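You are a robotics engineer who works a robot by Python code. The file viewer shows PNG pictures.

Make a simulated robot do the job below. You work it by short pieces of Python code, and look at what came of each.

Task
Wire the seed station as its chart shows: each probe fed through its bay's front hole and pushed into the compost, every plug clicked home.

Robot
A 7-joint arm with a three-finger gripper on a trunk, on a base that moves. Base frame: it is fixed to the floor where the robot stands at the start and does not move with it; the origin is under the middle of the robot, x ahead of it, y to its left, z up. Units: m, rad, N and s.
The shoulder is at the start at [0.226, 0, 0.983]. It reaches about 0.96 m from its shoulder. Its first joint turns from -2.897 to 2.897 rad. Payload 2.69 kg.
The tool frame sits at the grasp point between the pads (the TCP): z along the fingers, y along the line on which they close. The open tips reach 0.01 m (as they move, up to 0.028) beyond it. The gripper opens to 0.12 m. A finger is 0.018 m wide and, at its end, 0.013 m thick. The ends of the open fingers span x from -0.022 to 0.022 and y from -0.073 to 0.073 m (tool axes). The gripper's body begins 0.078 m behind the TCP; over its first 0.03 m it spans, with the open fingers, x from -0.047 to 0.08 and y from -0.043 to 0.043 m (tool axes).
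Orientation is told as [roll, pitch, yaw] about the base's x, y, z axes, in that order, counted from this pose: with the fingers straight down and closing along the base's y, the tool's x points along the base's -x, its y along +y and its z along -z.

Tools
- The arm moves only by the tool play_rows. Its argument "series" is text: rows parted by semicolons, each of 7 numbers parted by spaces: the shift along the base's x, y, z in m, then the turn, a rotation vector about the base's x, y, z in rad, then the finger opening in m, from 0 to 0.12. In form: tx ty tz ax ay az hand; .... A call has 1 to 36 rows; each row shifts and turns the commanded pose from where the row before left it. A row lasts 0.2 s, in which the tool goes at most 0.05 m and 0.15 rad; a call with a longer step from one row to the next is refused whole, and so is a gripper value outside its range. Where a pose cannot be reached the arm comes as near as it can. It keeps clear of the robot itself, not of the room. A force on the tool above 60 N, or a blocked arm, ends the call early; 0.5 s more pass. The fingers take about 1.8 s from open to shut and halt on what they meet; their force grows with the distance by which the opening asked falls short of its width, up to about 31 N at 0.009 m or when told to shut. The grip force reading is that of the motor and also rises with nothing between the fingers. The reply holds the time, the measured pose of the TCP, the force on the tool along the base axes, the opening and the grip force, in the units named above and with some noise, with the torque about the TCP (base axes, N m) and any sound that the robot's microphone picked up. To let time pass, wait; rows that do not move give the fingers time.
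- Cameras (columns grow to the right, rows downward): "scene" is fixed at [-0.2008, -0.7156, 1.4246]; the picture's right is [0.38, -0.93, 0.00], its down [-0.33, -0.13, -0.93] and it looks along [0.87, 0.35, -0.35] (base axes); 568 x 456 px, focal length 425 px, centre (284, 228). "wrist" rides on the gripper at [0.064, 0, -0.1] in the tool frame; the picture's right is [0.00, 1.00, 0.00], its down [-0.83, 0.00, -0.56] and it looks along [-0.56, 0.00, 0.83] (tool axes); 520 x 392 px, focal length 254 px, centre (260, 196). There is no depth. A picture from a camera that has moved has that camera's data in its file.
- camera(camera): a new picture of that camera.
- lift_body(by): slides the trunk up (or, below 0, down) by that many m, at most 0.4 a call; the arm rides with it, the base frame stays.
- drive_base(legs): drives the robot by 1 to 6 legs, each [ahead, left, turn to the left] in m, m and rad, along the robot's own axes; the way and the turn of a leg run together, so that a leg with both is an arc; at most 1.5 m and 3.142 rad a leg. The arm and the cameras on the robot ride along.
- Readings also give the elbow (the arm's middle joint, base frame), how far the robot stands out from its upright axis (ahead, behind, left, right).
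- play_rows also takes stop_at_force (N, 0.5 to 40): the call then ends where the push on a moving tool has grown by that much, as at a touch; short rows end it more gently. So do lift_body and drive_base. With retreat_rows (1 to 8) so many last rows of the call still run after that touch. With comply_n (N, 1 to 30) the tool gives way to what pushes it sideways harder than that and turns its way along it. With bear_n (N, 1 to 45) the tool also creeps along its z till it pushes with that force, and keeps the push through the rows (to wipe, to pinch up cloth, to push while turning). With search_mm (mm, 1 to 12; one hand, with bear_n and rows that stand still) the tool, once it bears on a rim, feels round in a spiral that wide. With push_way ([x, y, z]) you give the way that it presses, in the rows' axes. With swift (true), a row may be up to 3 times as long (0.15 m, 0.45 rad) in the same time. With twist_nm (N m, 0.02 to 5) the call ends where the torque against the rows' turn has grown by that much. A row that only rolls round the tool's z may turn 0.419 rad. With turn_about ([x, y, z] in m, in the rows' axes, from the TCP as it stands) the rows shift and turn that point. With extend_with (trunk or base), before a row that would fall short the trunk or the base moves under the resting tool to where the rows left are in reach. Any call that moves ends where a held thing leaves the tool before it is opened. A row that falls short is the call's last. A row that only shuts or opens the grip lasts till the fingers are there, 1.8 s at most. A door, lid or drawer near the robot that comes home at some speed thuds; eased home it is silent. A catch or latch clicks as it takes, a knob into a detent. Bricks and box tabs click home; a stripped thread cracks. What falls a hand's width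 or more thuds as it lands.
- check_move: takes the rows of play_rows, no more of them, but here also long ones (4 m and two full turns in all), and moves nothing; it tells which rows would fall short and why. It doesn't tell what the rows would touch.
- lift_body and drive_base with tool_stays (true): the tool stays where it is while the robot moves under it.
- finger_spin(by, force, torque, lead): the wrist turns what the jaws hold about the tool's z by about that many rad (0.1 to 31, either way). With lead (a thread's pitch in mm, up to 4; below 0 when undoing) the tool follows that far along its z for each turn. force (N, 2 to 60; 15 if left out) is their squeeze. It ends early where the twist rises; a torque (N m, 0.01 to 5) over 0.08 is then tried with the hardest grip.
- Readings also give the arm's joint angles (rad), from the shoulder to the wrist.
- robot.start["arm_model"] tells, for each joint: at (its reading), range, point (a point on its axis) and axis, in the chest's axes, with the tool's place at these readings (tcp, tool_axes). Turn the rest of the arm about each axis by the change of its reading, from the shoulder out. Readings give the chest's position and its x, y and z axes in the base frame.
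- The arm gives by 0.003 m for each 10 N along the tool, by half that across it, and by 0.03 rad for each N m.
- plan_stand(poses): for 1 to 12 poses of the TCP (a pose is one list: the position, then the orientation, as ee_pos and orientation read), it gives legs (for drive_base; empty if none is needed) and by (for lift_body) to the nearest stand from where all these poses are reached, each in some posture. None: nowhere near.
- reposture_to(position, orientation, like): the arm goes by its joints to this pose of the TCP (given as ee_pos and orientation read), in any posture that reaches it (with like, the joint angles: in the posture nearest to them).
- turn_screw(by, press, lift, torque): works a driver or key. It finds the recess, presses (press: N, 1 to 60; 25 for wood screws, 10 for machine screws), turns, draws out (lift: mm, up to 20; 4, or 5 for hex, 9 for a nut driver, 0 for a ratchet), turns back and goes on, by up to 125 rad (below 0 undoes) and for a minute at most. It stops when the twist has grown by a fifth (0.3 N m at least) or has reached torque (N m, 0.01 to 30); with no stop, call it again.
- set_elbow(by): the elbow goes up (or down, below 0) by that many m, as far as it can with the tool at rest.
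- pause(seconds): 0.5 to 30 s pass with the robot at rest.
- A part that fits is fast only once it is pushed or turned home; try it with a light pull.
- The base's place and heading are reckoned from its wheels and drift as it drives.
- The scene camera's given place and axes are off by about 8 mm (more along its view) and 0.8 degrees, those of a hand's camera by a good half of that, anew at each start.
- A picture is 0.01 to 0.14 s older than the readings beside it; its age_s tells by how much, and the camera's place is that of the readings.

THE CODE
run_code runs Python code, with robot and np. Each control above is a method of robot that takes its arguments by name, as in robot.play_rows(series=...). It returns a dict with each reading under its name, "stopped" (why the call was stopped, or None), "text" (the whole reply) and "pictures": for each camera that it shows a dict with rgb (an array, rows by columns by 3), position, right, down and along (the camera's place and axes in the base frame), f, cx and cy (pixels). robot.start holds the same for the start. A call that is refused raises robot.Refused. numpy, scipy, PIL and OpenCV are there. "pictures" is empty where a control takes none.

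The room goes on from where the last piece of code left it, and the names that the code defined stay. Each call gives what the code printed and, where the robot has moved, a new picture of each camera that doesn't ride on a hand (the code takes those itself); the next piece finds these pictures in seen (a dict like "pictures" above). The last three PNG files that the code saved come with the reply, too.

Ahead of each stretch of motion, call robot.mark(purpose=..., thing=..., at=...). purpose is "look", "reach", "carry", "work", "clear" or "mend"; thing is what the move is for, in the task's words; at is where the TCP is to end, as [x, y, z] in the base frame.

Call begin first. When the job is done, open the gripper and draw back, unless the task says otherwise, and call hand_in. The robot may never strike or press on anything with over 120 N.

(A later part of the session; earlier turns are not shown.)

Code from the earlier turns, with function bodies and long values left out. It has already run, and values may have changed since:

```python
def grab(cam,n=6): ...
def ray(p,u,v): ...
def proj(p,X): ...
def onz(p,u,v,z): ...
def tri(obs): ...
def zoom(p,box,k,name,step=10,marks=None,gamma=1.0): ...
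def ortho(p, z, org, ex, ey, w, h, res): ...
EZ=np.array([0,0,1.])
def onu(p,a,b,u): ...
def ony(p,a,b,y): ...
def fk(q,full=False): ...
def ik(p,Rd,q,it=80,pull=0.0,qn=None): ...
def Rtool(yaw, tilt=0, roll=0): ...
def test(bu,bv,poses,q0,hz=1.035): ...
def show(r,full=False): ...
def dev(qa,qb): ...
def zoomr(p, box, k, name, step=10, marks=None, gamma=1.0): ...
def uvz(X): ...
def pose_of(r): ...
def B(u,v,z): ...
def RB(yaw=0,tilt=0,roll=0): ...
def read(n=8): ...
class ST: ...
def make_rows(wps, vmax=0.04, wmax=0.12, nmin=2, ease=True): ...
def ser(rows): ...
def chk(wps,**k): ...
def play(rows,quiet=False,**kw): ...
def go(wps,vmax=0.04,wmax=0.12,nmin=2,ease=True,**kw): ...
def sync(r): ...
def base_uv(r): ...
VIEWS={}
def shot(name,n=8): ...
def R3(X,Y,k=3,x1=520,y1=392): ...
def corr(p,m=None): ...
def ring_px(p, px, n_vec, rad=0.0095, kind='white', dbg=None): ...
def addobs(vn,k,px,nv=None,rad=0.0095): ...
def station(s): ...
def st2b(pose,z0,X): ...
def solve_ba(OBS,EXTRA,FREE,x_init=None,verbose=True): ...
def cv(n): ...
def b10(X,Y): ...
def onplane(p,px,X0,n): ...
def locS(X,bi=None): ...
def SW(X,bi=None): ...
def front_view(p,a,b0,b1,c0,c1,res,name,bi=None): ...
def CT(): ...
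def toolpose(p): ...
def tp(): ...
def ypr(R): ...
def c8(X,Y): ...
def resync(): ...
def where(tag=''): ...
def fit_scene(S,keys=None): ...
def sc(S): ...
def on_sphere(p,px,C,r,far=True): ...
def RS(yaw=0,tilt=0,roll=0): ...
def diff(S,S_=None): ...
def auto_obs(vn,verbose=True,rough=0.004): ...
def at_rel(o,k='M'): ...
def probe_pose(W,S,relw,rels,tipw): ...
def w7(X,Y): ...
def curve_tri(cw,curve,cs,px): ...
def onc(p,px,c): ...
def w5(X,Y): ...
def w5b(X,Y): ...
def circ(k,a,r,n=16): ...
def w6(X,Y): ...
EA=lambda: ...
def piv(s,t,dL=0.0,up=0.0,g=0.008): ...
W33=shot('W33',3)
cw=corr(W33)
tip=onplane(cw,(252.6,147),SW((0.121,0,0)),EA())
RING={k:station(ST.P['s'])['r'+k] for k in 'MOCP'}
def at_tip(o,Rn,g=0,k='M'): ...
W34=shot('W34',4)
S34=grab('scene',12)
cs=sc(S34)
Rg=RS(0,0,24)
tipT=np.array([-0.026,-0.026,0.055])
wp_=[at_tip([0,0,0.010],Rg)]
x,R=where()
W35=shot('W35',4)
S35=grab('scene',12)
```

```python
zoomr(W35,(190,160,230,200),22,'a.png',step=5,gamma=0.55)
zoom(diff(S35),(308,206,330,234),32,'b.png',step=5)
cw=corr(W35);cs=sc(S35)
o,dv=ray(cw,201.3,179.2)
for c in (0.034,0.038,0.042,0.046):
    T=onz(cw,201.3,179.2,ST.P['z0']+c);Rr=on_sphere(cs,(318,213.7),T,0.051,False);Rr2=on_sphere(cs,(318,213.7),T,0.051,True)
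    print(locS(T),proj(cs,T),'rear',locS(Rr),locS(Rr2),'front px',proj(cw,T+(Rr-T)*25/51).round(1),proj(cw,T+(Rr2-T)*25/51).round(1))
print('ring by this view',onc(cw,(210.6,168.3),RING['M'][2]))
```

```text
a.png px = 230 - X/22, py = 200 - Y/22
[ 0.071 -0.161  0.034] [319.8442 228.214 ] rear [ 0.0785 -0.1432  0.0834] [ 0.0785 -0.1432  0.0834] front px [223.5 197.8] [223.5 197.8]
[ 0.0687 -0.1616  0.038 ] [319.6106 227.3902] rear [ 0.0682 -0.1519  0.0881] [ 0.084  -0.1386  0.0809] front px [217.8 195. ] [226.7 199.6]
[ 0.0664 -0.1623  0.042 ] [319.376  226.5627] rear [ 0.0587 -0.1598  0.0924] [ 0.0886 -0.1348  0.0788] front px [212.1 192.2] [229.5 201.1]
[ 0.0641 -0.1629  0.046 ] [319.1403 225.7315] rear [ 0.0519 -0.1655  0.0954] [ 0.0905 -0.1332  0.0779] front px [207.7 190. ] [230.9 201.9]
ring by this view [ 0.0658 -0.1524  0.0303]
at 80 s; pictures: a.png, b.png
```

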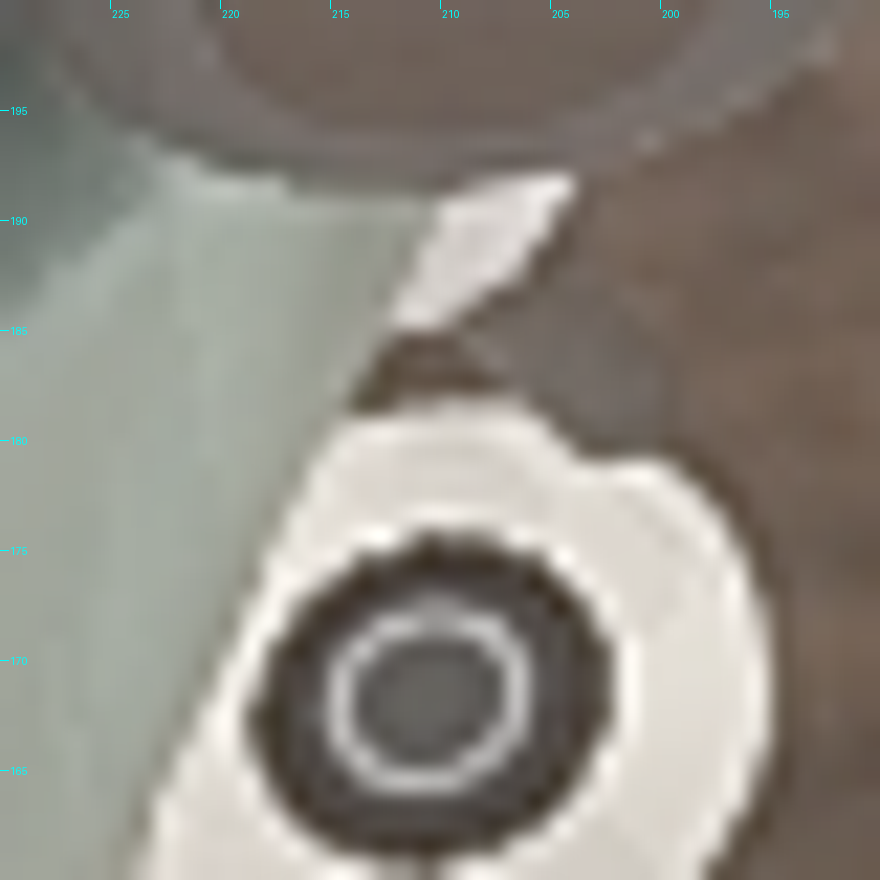

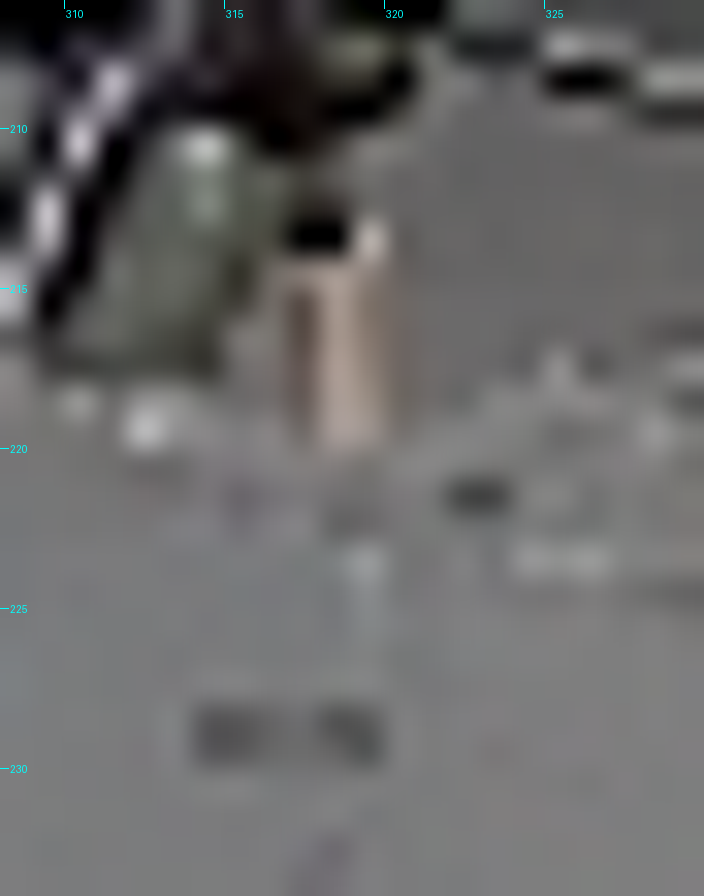

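```python
r=go([(ST.p+B(-0.0006,0.0099,-0.0085),ST.R,0)],vmax=0.003)
x,R=where();print(locS(x))
W36=shot('W36',4);cw=corr(W36)
zoomr(W36,(195,160,245,205),18,'a.png',step=5,gamma=0.55,marks=[proj(cw,SW(np.array([0.0658,-0.1524,0.0303+h]))) for h in(0,0.003,0.006)])
S36=grab('scene',12);zoom(S36,(300,200,336,236),26,'c.png',step=5)
```

```text
t 81.5 pos [1.1632, -0.2701, 0.9246] ori [0.424, 0.002, -0.406] F [0.9, 0.5, -0.4] w 0.0003 gf 5.1 stop None
    ["joints allow a turn about the tool's z of: [3.491, -2.443]"]
   uvz [1.1763 0.2059 0.9246] err mm [ 1.2  1.7 -0.3] deg 0.56 q [-0.319, 1.801, 1.648, 0.998, -1.461, -1.887, -0.602] elb [0.87 0.3  1.11]
 true uvz [1.1755 0.2039 0.9234] ypr [ 0.02 -0.09 24.27] vs cmd mm [ 0.4 -0.3 -1.5]
[ 0.0399 -0.1407  0.0912]
a.png px = 245 - X/18, py = 205 - Y/18
at 82 s; pictures: scene, a.png, c.png
```

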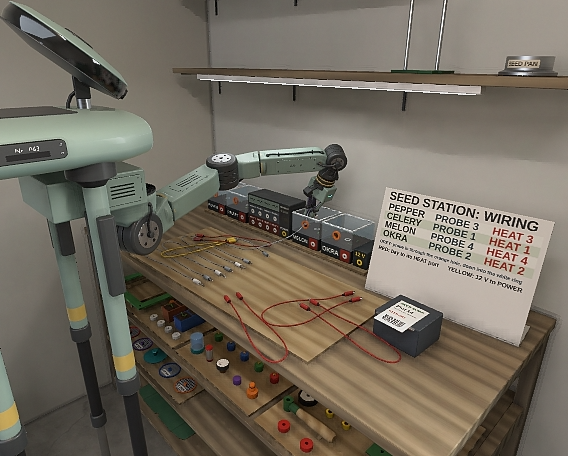

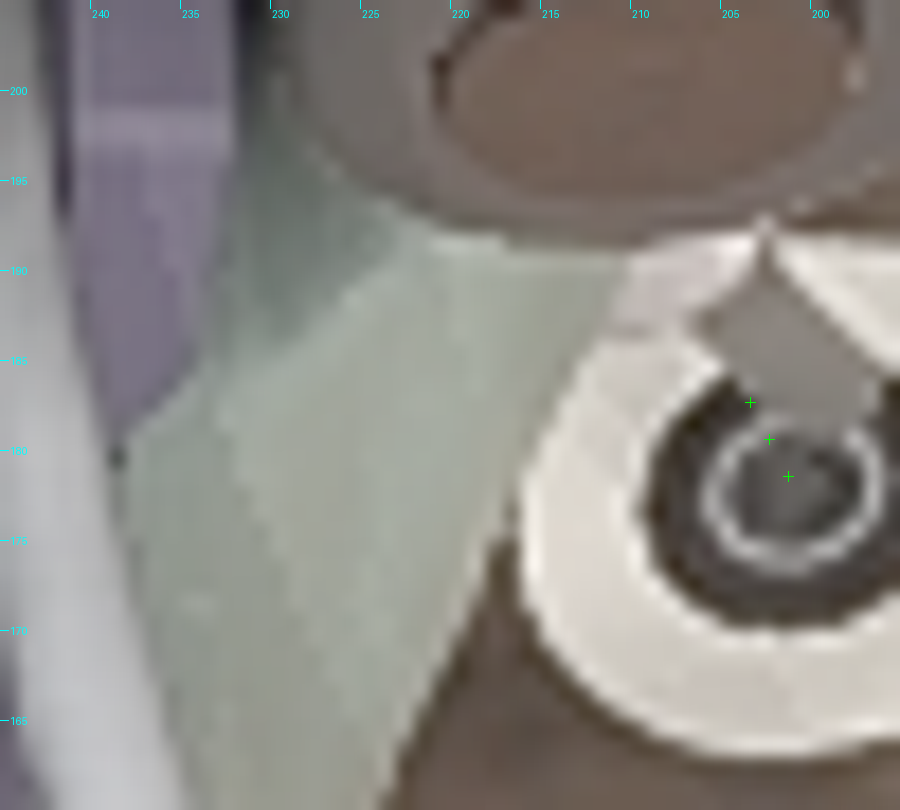

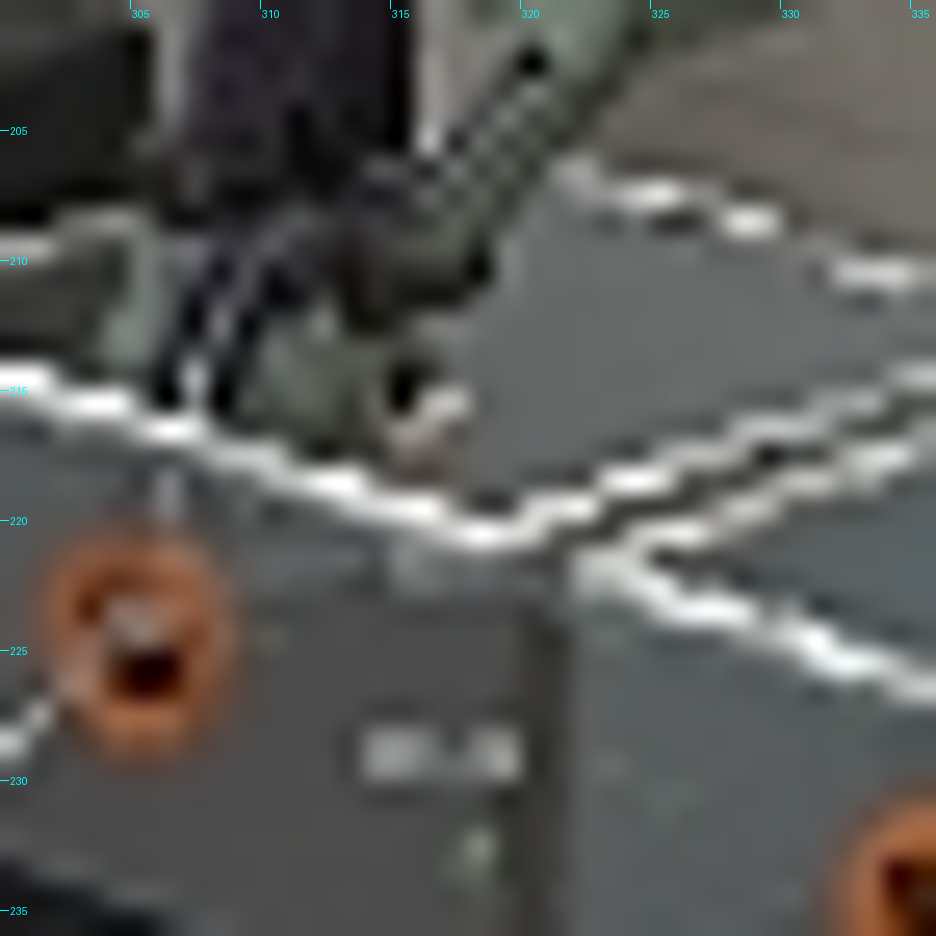

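```python
T=onc(cw,(198.5,180.7),0.033);H=onc(cw,(201,177.7),0.0303);e=H-T;print(T,H,e)
r=go([(ST.p+B(e[0],e[1],0),ST.R,0)],nmin=3)
r=play([[0,0,0,0,0,0,0]]*2,quiet=True)
W37=shot('W37',3);zoomr(W37,(185,160,235,205),14,'a.png',step=5,gamma=0.55)
r=go([(ST.p+B(0.001,0,-0.006),ST.R,0),(ST.p+B(0.004,0.001,-0.012),ST.R,0)],vmax=0.003)
x,R=where();print(locS(x))
W38=shot('W38',4);zoomr(W38,(175,160,235,215),14,'b.png',step=5,gamma=0.55)
S38=grab('scene',12);zoom(S38,(300,200,336,236),26,'c.png',step=5)
```

```text
[ 0.0654 -0.1549  0.033 ] [ 0.0651 -0.1524  0.0303] [-0.0003  0.0024 -0.0027]
t 82.5 pos [1.1635, -0.2669, 0.9235] ori [0.424, 0.002, -0.406] F [0.5, -0.4, -0.7] w 0.0003 gf 5.5 stop None
    ["joints allow a turn about the tool's z of: [3.491, -2.443]"]
   uvz [1.1753 0.2089 0.9235] err mm [ 0.5  2.3 -1.4] deg 0.56 q [-0.326, 1.801, 1.646, 1.002, -1.459, -1.887, -0.599] elb [0.87 0.31 1.11]
a.png px = 235 - X/14, py = 205 - Y/14
t 84.7 pos [1.1672, -0.2685, 0.9122] ori [0.424, 0.002, -0.406] F [-0.4, 0.0, 0.9] w 0.0003 gf 5.4 stop None
    ["joints allow a turn about the tool's z of: [3.491, -2.443]"]
   uvz [1.1793 0.2089 0.9122] err mm [ 0.6  1.3 -0.7] deg 0.56 q [-0.321, 1.784, 1.651, 0.991, -1.447, -1.873, -0.595] elb [0.88 0.31 1.1 ]
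 true uvz [1.1789 0.2081 0.9126] ypr [ 0.01  0.02 24.24] vs cmd mm [ 0.2  0.4 -0.3]
[ 0.0433 -0.1366  0.0804]
b.png px = 235 - X/14, py = 215 - Y/14
at 85 s; pictures: scene, a.png, b.png, c.png
```

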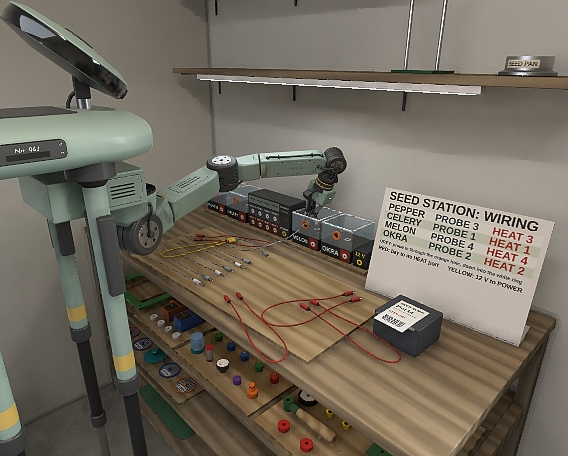

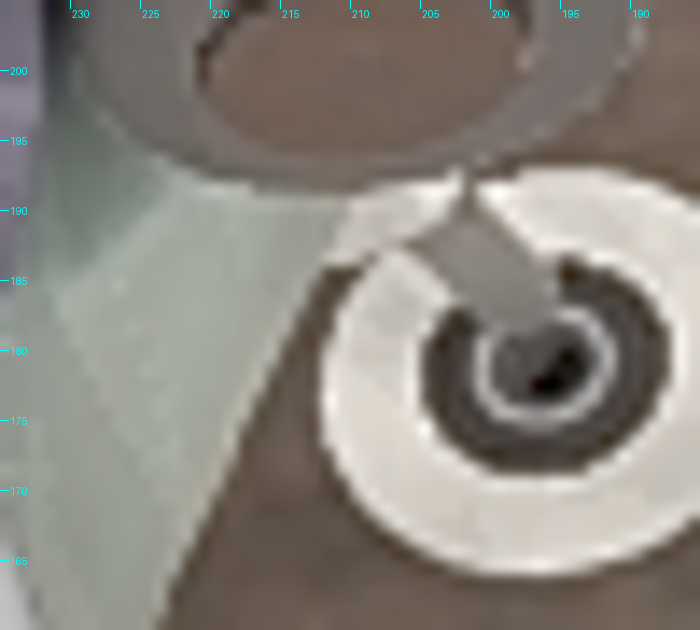

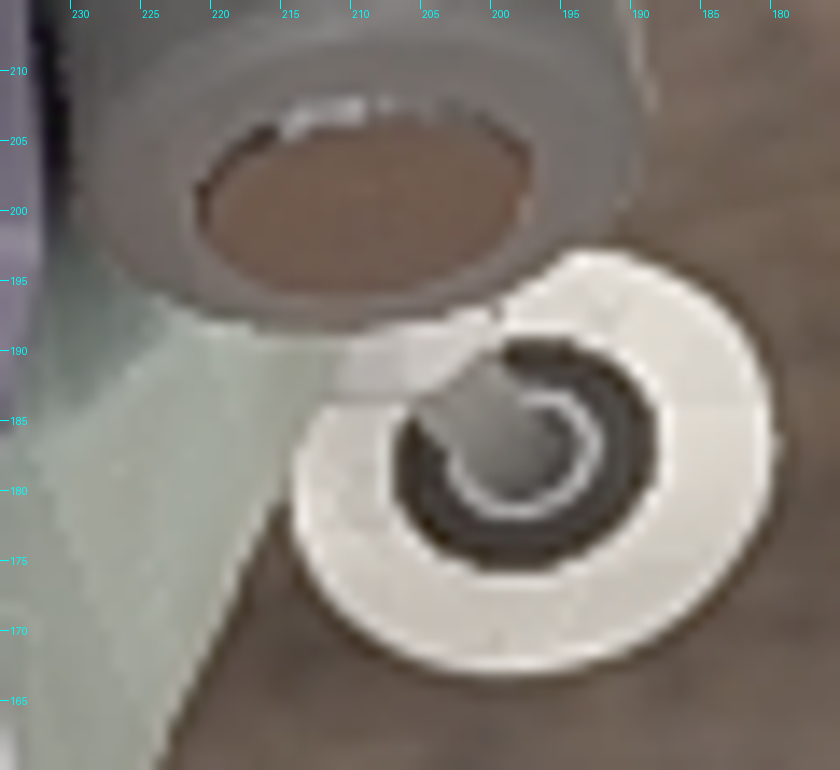

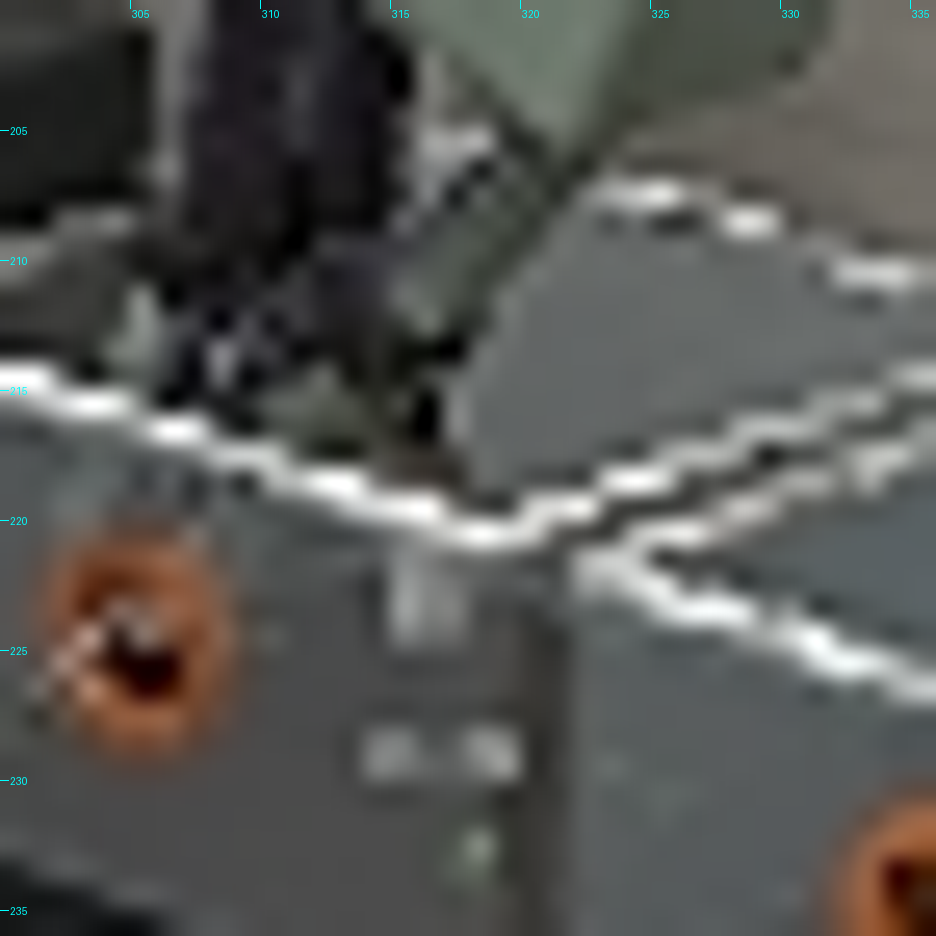

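```python
r=go([(ST.p+B(0.001,0.001,-0.011),ST.R,0)],vmax=0.003,stop_at_force=4)
x,R=where();print(locS(x))
W39=shot('W39',4);zoomr(W39,(175,160,265,245),9,'b.png',step=5,gamma=0.55)
S39=grab('scene',12);zoom(S39,(300,200,336,236),26,'c.png',step=5)
```

```text
t 89.9 pos [1.1681, -0.2686, 0.9014] ori [0.424, 0.001, -0.406] F [-0.2, -1.0, 1.5] w 0.0003 gf 5.6 stop None
    ["joints allow a turn about the tool's z of: [3.491, -2.443]"]
   uvz [1.1802 0.2092 0.9014] err mm [ 0.4  0.5 -0.5] deg 0.55 q [-0.325, 1.766, 1.655, 0.998, -1.435, -1.861, -0.604] elb [0.88 0.31 1.1 ]
 true uvz [1.1803 0.2092 0.901 ] ypr [ 0.02 -0.02 24.17] vs cmd mm [ 0.5  0.6 -0.9]
[ 0.0447 -0.1354  0.0688]
b.png px = 265 - X/9, py = 245 - Y/9
at 90 s; pictures: scene, b.png, c.png
```

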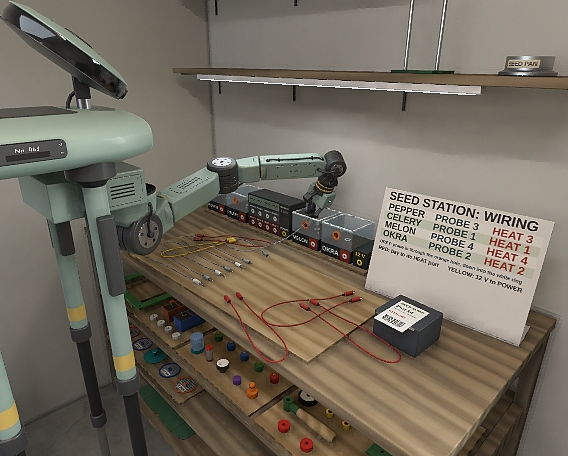

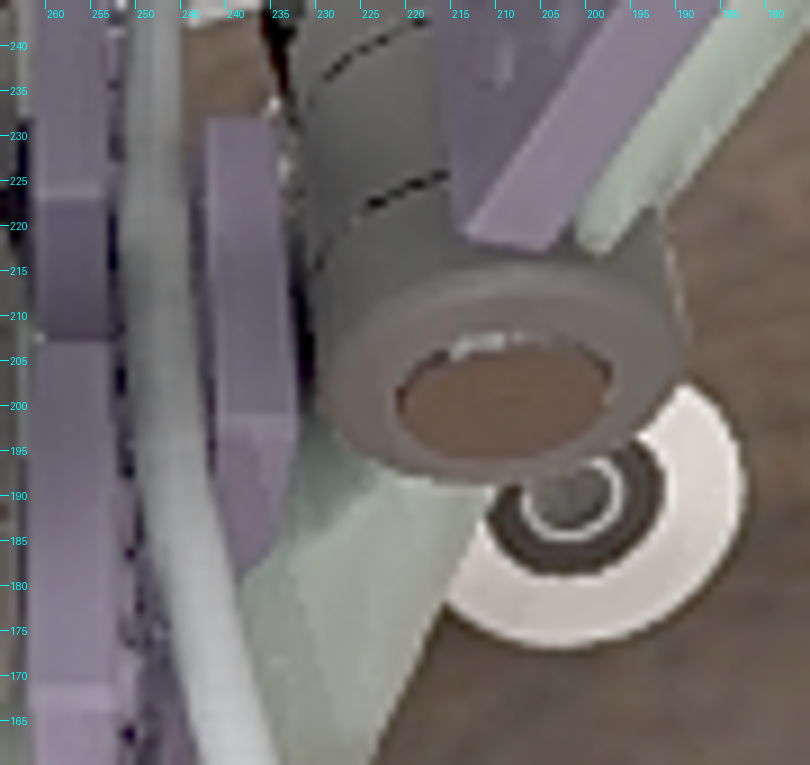

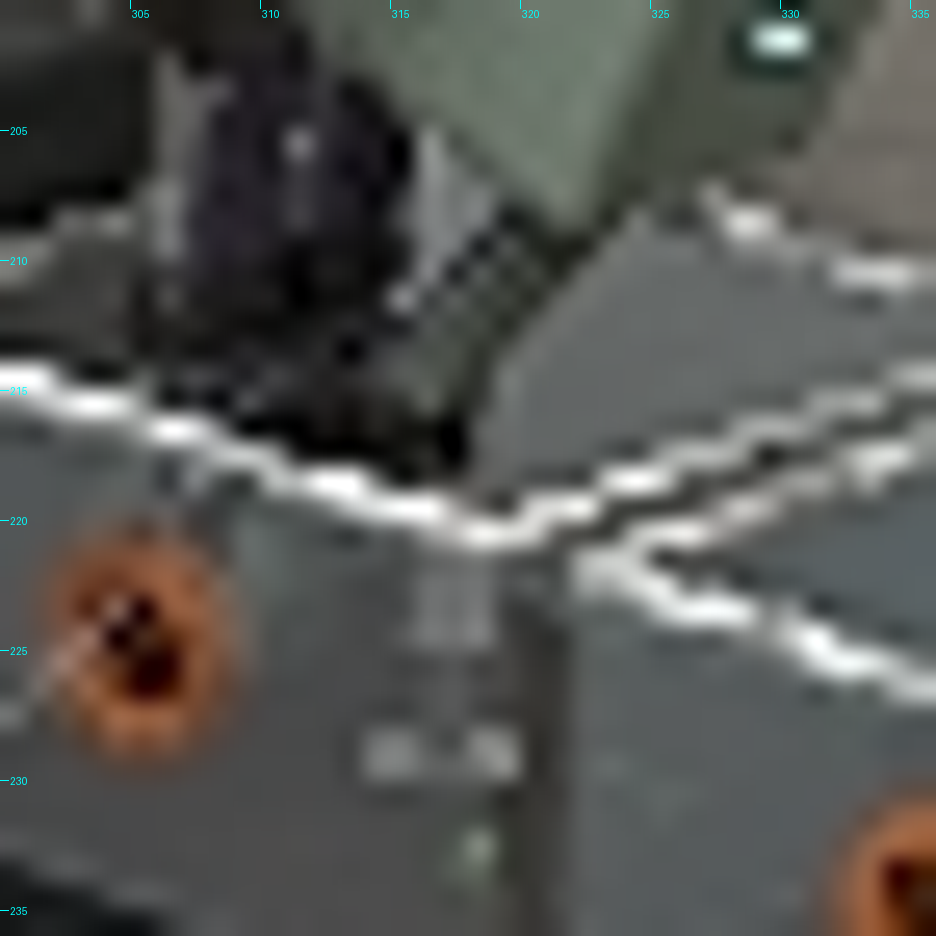

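```python
resync()
RM=np.array([0.0655,-0.1524,0])
robot.mark(purpose='reach',thing='MELON probe, standing in the ring',at=SW(RM+[0,0,0.078]).tolist())
wp_=[(SW((0.044,-0.138,0.073)),RS(0,0,20),0.014),(SW((0.043,-0.152,0.078)),RS(0,0,2),0.028),(SW(RM+[0,0,0.078]),RS(0,0,0),0.028)];chk(wp_)
r=go(wp_,vmax=0.008,wmax=0.08)
x,R=where();print(locS(x))
W40=shot('W40',4);zoomr(W40,(190,90,310,260),6,'b.png',gamma=0.8,marks=[proj(corr(VIEWS['W40']),x+R@np.array([0,0,z])) for z in(0.048,0.033,0.007,-0.002)])
S40=grab('scene',12);zoom(S40,(300,200,336,236),26,'c.png',step=5)
```

```text
every row is in reach
t 92.4 pos [1.1801, -0.2929, 0.9111] ori [0.002, 0.004, -0.403] F [-1.5, -0.4, -0.2] w 0.0276 gf 0.1 stop None
    ["joints allow a turn about the tool's z of: [3.491, -2.443]"]
   uvz [1.2007 0.1915 0.9111] err mm [-0.4 -0.8  0.8] deg 0.39 q [-0.379, 1.707, 1.456, 0.866, -1.599, -1.751, -0.49] elb [0.88 0.33 1.08]
 true uvz [1.2007 0.1905 0.9105] ypr [ 0.14 -0.26  0.1 ] vs cmd mm [-0.4 -1.8  0.2]
[ 0.0651 -0.1542  0.0782]
b.png px = 310 - X/6, py = 260 - Y/6
at 92 s; pictures: scene, b.png, c.png
```

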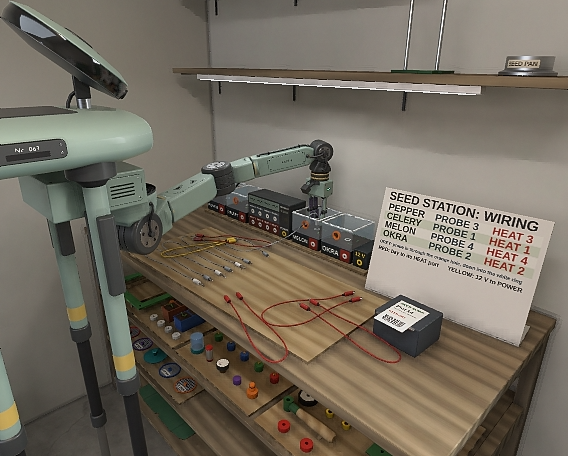

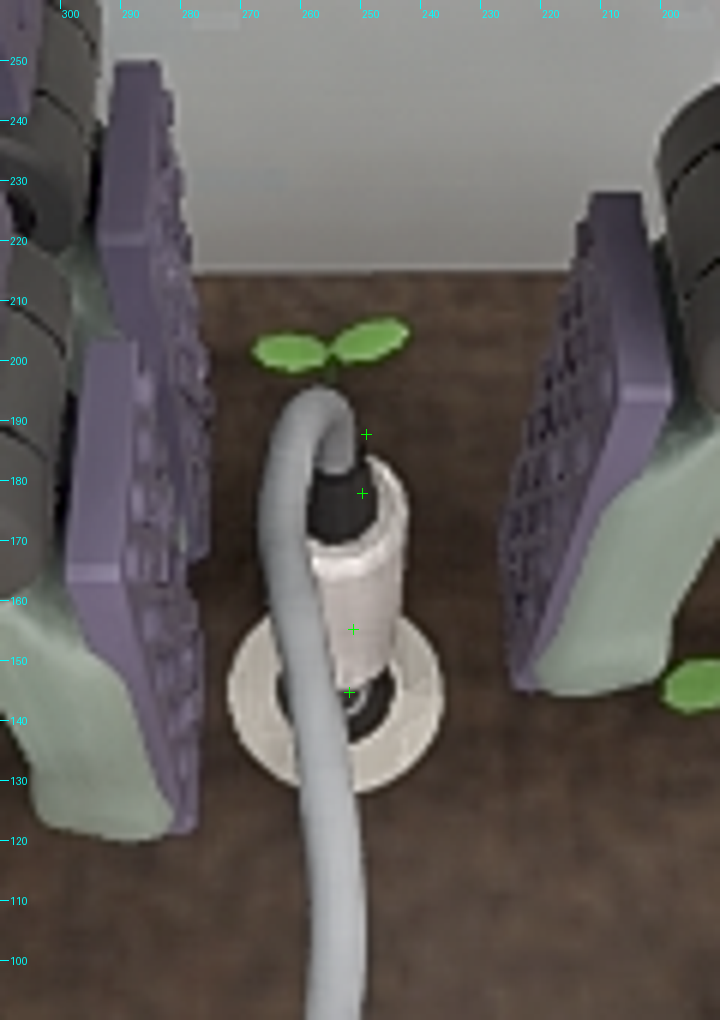

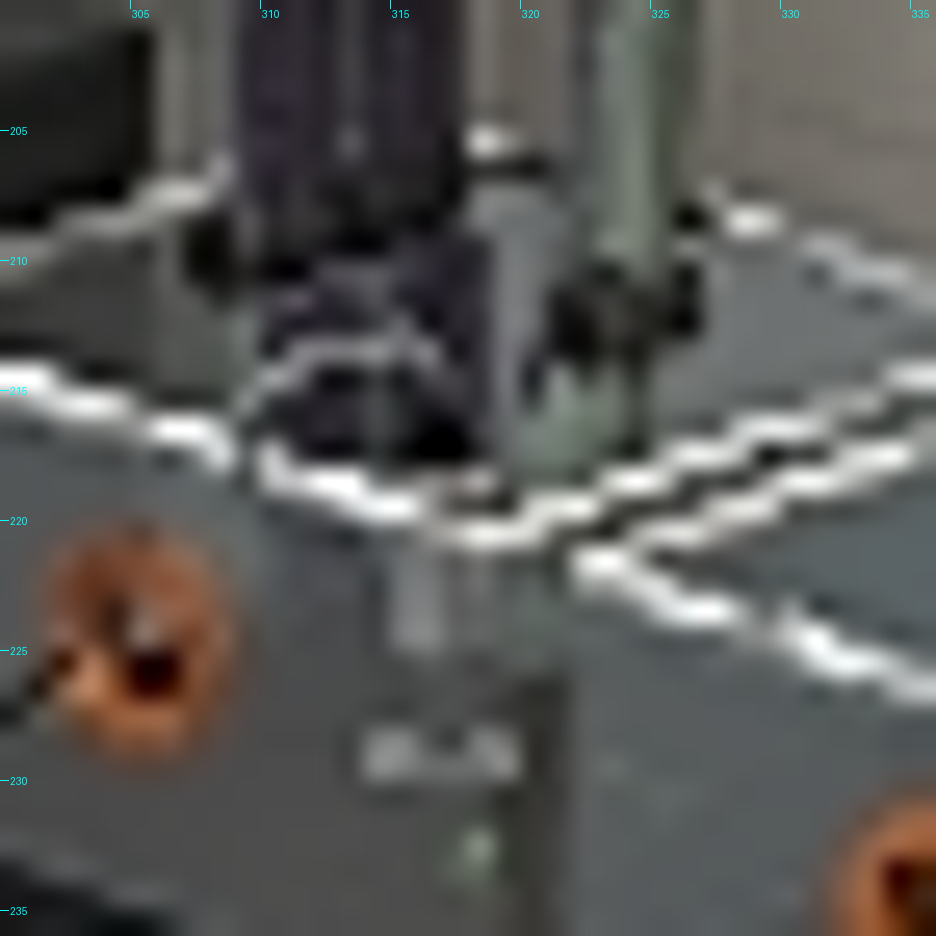

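```python
r=play([[*B(-0.0003,0.0008,0),0,0,0,0.016],[0,0,0,0,0,0,0],[0,0,0,0,0,0,0]])
robot.mark(purpose='work',thing='MELON probe, pushed into the compost',at=(ST.p-0.016*EZ).tolist())
r=play([[0,0,-0.003,0,0,0,0]]*6,stop_at_force=18)
x,R=where();print(locS(x))
W41=shot('W41',4);zoomr(W41,(190,90,310,260),6,'b.png',gamma=0.8)
S41=grab('scene',12);zoom(S41,(300,200,336,236),26,'c.png',step=5)
```

```text
t 93.8 pos [1.1805, -0.2918, 0.9108] ori [-0.004, 0.004, -0.403] F [-1.6, -1.8, 0.7] w 0.0098 gf 30.2 stop None
    ['mean force: [-1.31, -1.9, -0.5]', "joints allow a turn about the tool's z of: [3.491, -2.443]"]
   uvz [1.2007 0.1927 0.9108] err mm [-0.1 -0.5  0.5] deg 0.44 q [-0.382, 1.705, 1.45, 0.866, -1.6, -1.751, -0.487] elb [0.87 0.33 1.08]
t 95.5 pos [1.1801, -0.2906, 0.8964] ori [-0.004, 0.0, -0.405] F [-0.8, -4.0, 5.3] w 0.0098 gf 30.9 stop None
    ["joints allow a turn about the tool's z of: [3.491, -2.443]", 'heard: snap']
   uvz [1.1998 0.1936 0.8964] err mm [-1.   0.5  4.1] deg 0.47 q [-0.396, 1.679, 1.45, 0.892, -1.585, -1.73, -0.497] elb [0.87 0.34 1.07]
 true uvz [1.2017 0.193  0.895 ] ypr [ 0.08 -0.1  -0.28] vs cmd mm [ 0.9 -0.1  2.7]
[ 0.0661 -0.1517  0.0627]
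b.png px = 310 - X/6, py = 260 - Y/6
at 95 s; pictures: scene, b.png, c.png
```

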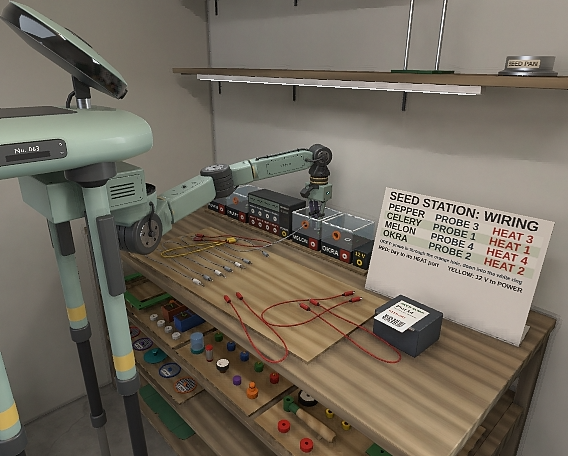

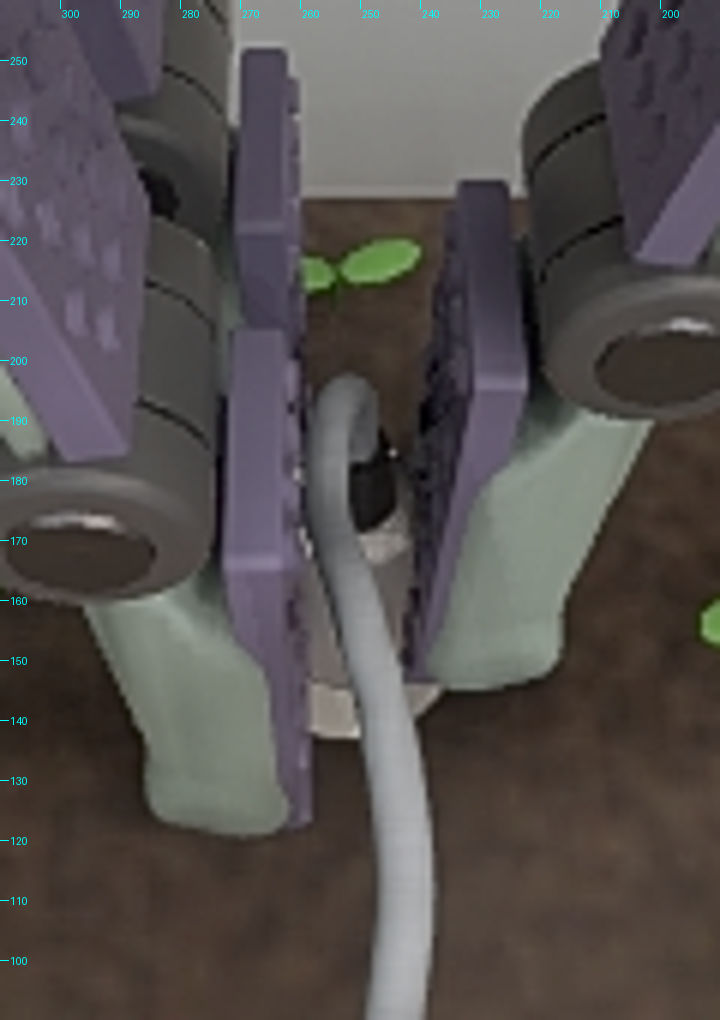

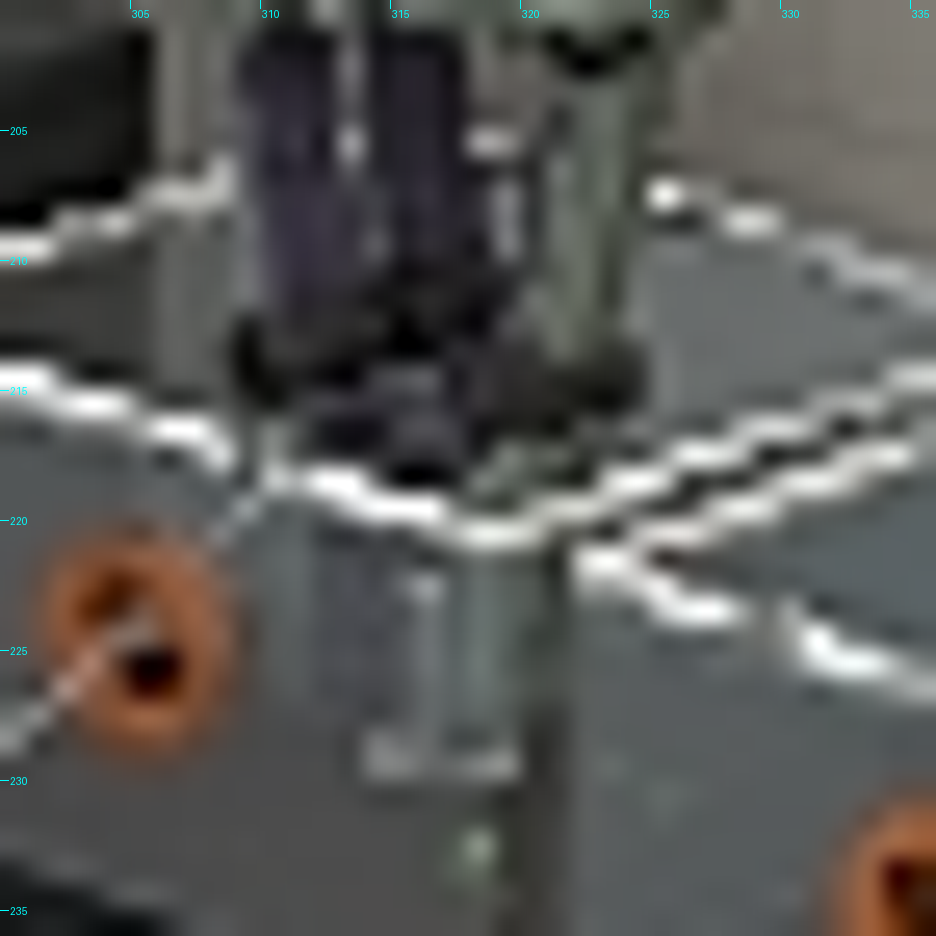

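```python
r=play([[0,0,0.0017,0,0,0,0],[0,0,0.0017,0,0,0,0],[0,0,0,0,0,0,0],[0,0,0,0,0,0,0],[0,0,0,0,0,0,0]])
x,R=where();print(locS(x))
```

```text
t 96.5 pos [1.1801, -0.2907, 0.8964] ori [-0.003, -0.002, -0.405] F [1.3, -3.9, 0.1] w 0.0098 gf 30.8 stop None
    ['mean force: [0.98, -3.65, 0.26]', "joints allow a turn about the tool's z of: [3.491, -2.443]"]
   uvz [1.1999 0.1935 0.8964] err mm [-0.9  0.4  0.7] deg 0.46 q [-0.396, 1.681, 1.449, 0.897, -1.583, -1.731, -0.501] elb [0.87 0.34 1.07]
 true uvz [1.2017 0.1928 0.8949] ypr [ 0.12 -0.07 -0.18] vs cmd mm [ 0.9 -0.3 -0.8]
[ 0.0661 -0.1519  0.0626]
at 97 s; pictures: scene
```

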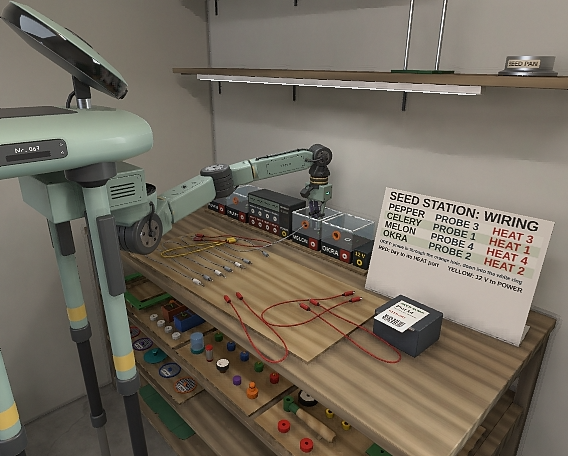

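```python
r=play([[0,0,0.0013,0,0,0,0],[0,0,0,0,0,0,0],[0,0,0,0,0,0,0],[0,0,0,0,0,0,0]])
ZB=0.8105;ZA=ZB+0.006
c6=cv('W6');print([uvz(onz(c6,*c8(*a),z)) for a,z in[((1411,683),ZA),((1440,900),ZB+.003),((1480,1270),ZB+.002)]])
robot.mark(purpose='clear',thing='MELON probe',at=SW((0.04,-0.152,0.15)).tolist())
resync()
r=play([[0,0,0,0,0,0,0.026]],quiet=True)
r=go([(SW((0.064,-0.152,0.10)),RS(0,0),0.026),(SW((0.045,-0.152,0.15)),RS(0,6),0.026)],vmax=0.025)
W42=shot('W42',4);zoomr(W42,(170,20,340,220),5,'a.png')
```

```text
t 97.4 pos [1.1803, -0.2907, 0.8964] ori [-0.004, 0.002, -0.405] F [-0.9, -3.9, 0.2] w 0.0098 gf 30.7 stop None
    ['mean force: [-1.34, -4.19, -0.1]', "joints allow a turn about the tool's z of: [3.491, -2.443]"]
   uvz [1.2001 0.1936 0.8964] err mm [-0.8  0.5 -0.6] deg 0.48 q [-0.394, 1.679, 1.449, 0.89, -1.585, -1.733, -0.496] elb [0.87 0.33 1.07]
[array([0.8667, 0.2581, 0.8165]), array([0.8665, 0.2803, 0.8135]), array([0.8683, 0.3145, 0.8125])]
t 100.6 pos [1.1612, -0.2819, 0.9844] ori [0.003, -0.106, -0.404] F [-0.4, 0.3, 0.3] w 0.0264 gf 0.0 stop None
    ["joints allow a turn about the tool's z of: [3.491, -2.443]"]
   uvz [1.179  0.1942 0.9844] err mm [-1.6  1.6  2.1] deg 0.38 q [-0.497, 1.792, 1.368, 1.077, -1.613, -1.766, -0.597] elb [0.85 0.36 1.11]
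a.png px = 340 - X/5, py = 220 - Y/5
at 101 s; pictures: scene, a.png
```

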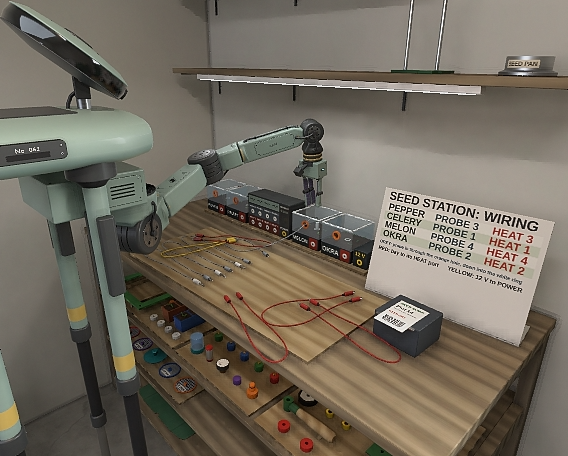

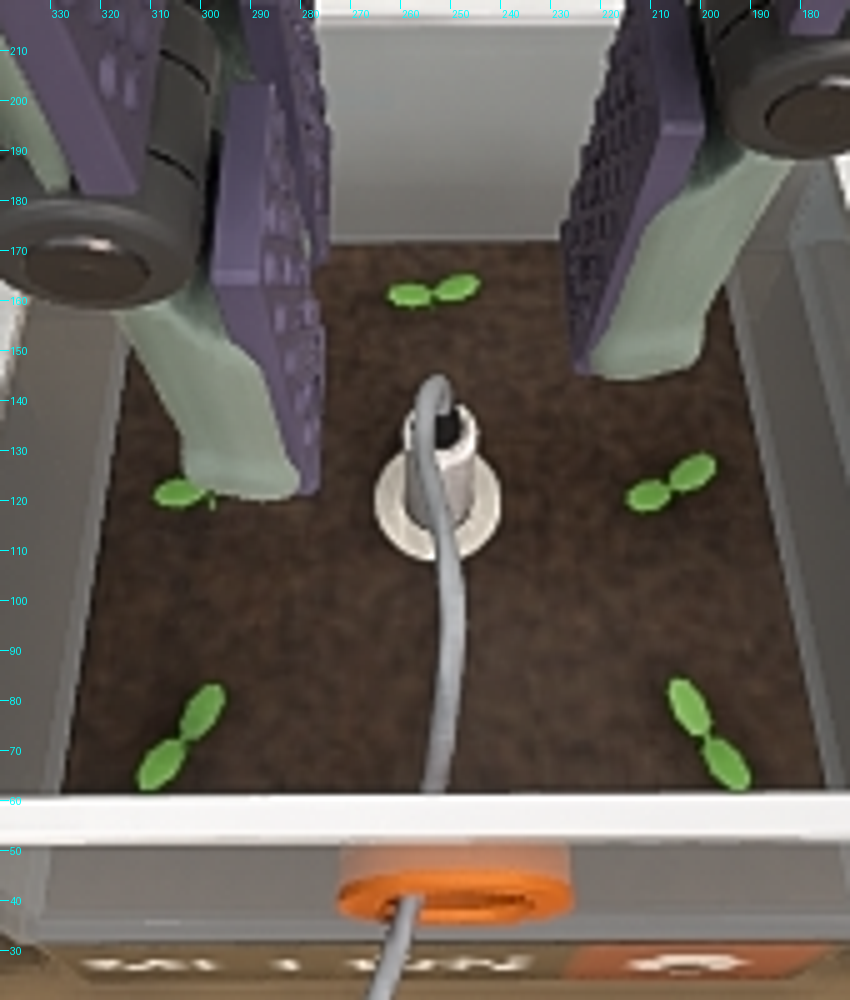

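```python
resync()
robot.mark(purpose='reach',thing='probe for OKRA',at=B(0.8667,0.273,0.836).tolist())
wp_=[(B(1.07,0.205,0.975),RB(-20,5),0.022),(B(0.90,0.265,0.91),RB(-80,0),0.018),(B(0.8667,0.273,0.856),RB(-90,0),0.016)];chk(wp_)
r=go(wp_,vmax=0.04,wmax=0.14)
x,R=where()
W43=shot('W43',4);zoomr(W43,(180,60,330,260),6,'a.png');zoomr(W43,(0,0,520,392),3,'b.png',step=20)
```

```text
every row is in reach
t 104.0 pos [0.905, -0.0867, 0.8559] ori [0.003, -0.004, -1.973] F [-0.1, -0.2, 0.9] w 0.0159 gf 0.0 stop None
    ["joints allow a turn about the tool's z of: [2.443, -3.491]"]
   uvz [0.8669 0.2738 0.8559] err mm [ 0.2  0.8 -0.1] deg 0.29 q [-1.3, 1.592, 1.37, 2.337, -1.726, -1.696, 0.525] elb [0.66 0.57 1.04]
 true uvz [0.868  0.2721 0.8549] ypr [-89.75   0.15   0.18] vs cmd mm [ 1.3 -0.9 -1.1]
a.png px = 330 - X/6, py = 260 - Y/6
b.png px = 520 - X/3, py = 392 - Y/3
at 104 s; pictures: scene, a.png, b.png
```

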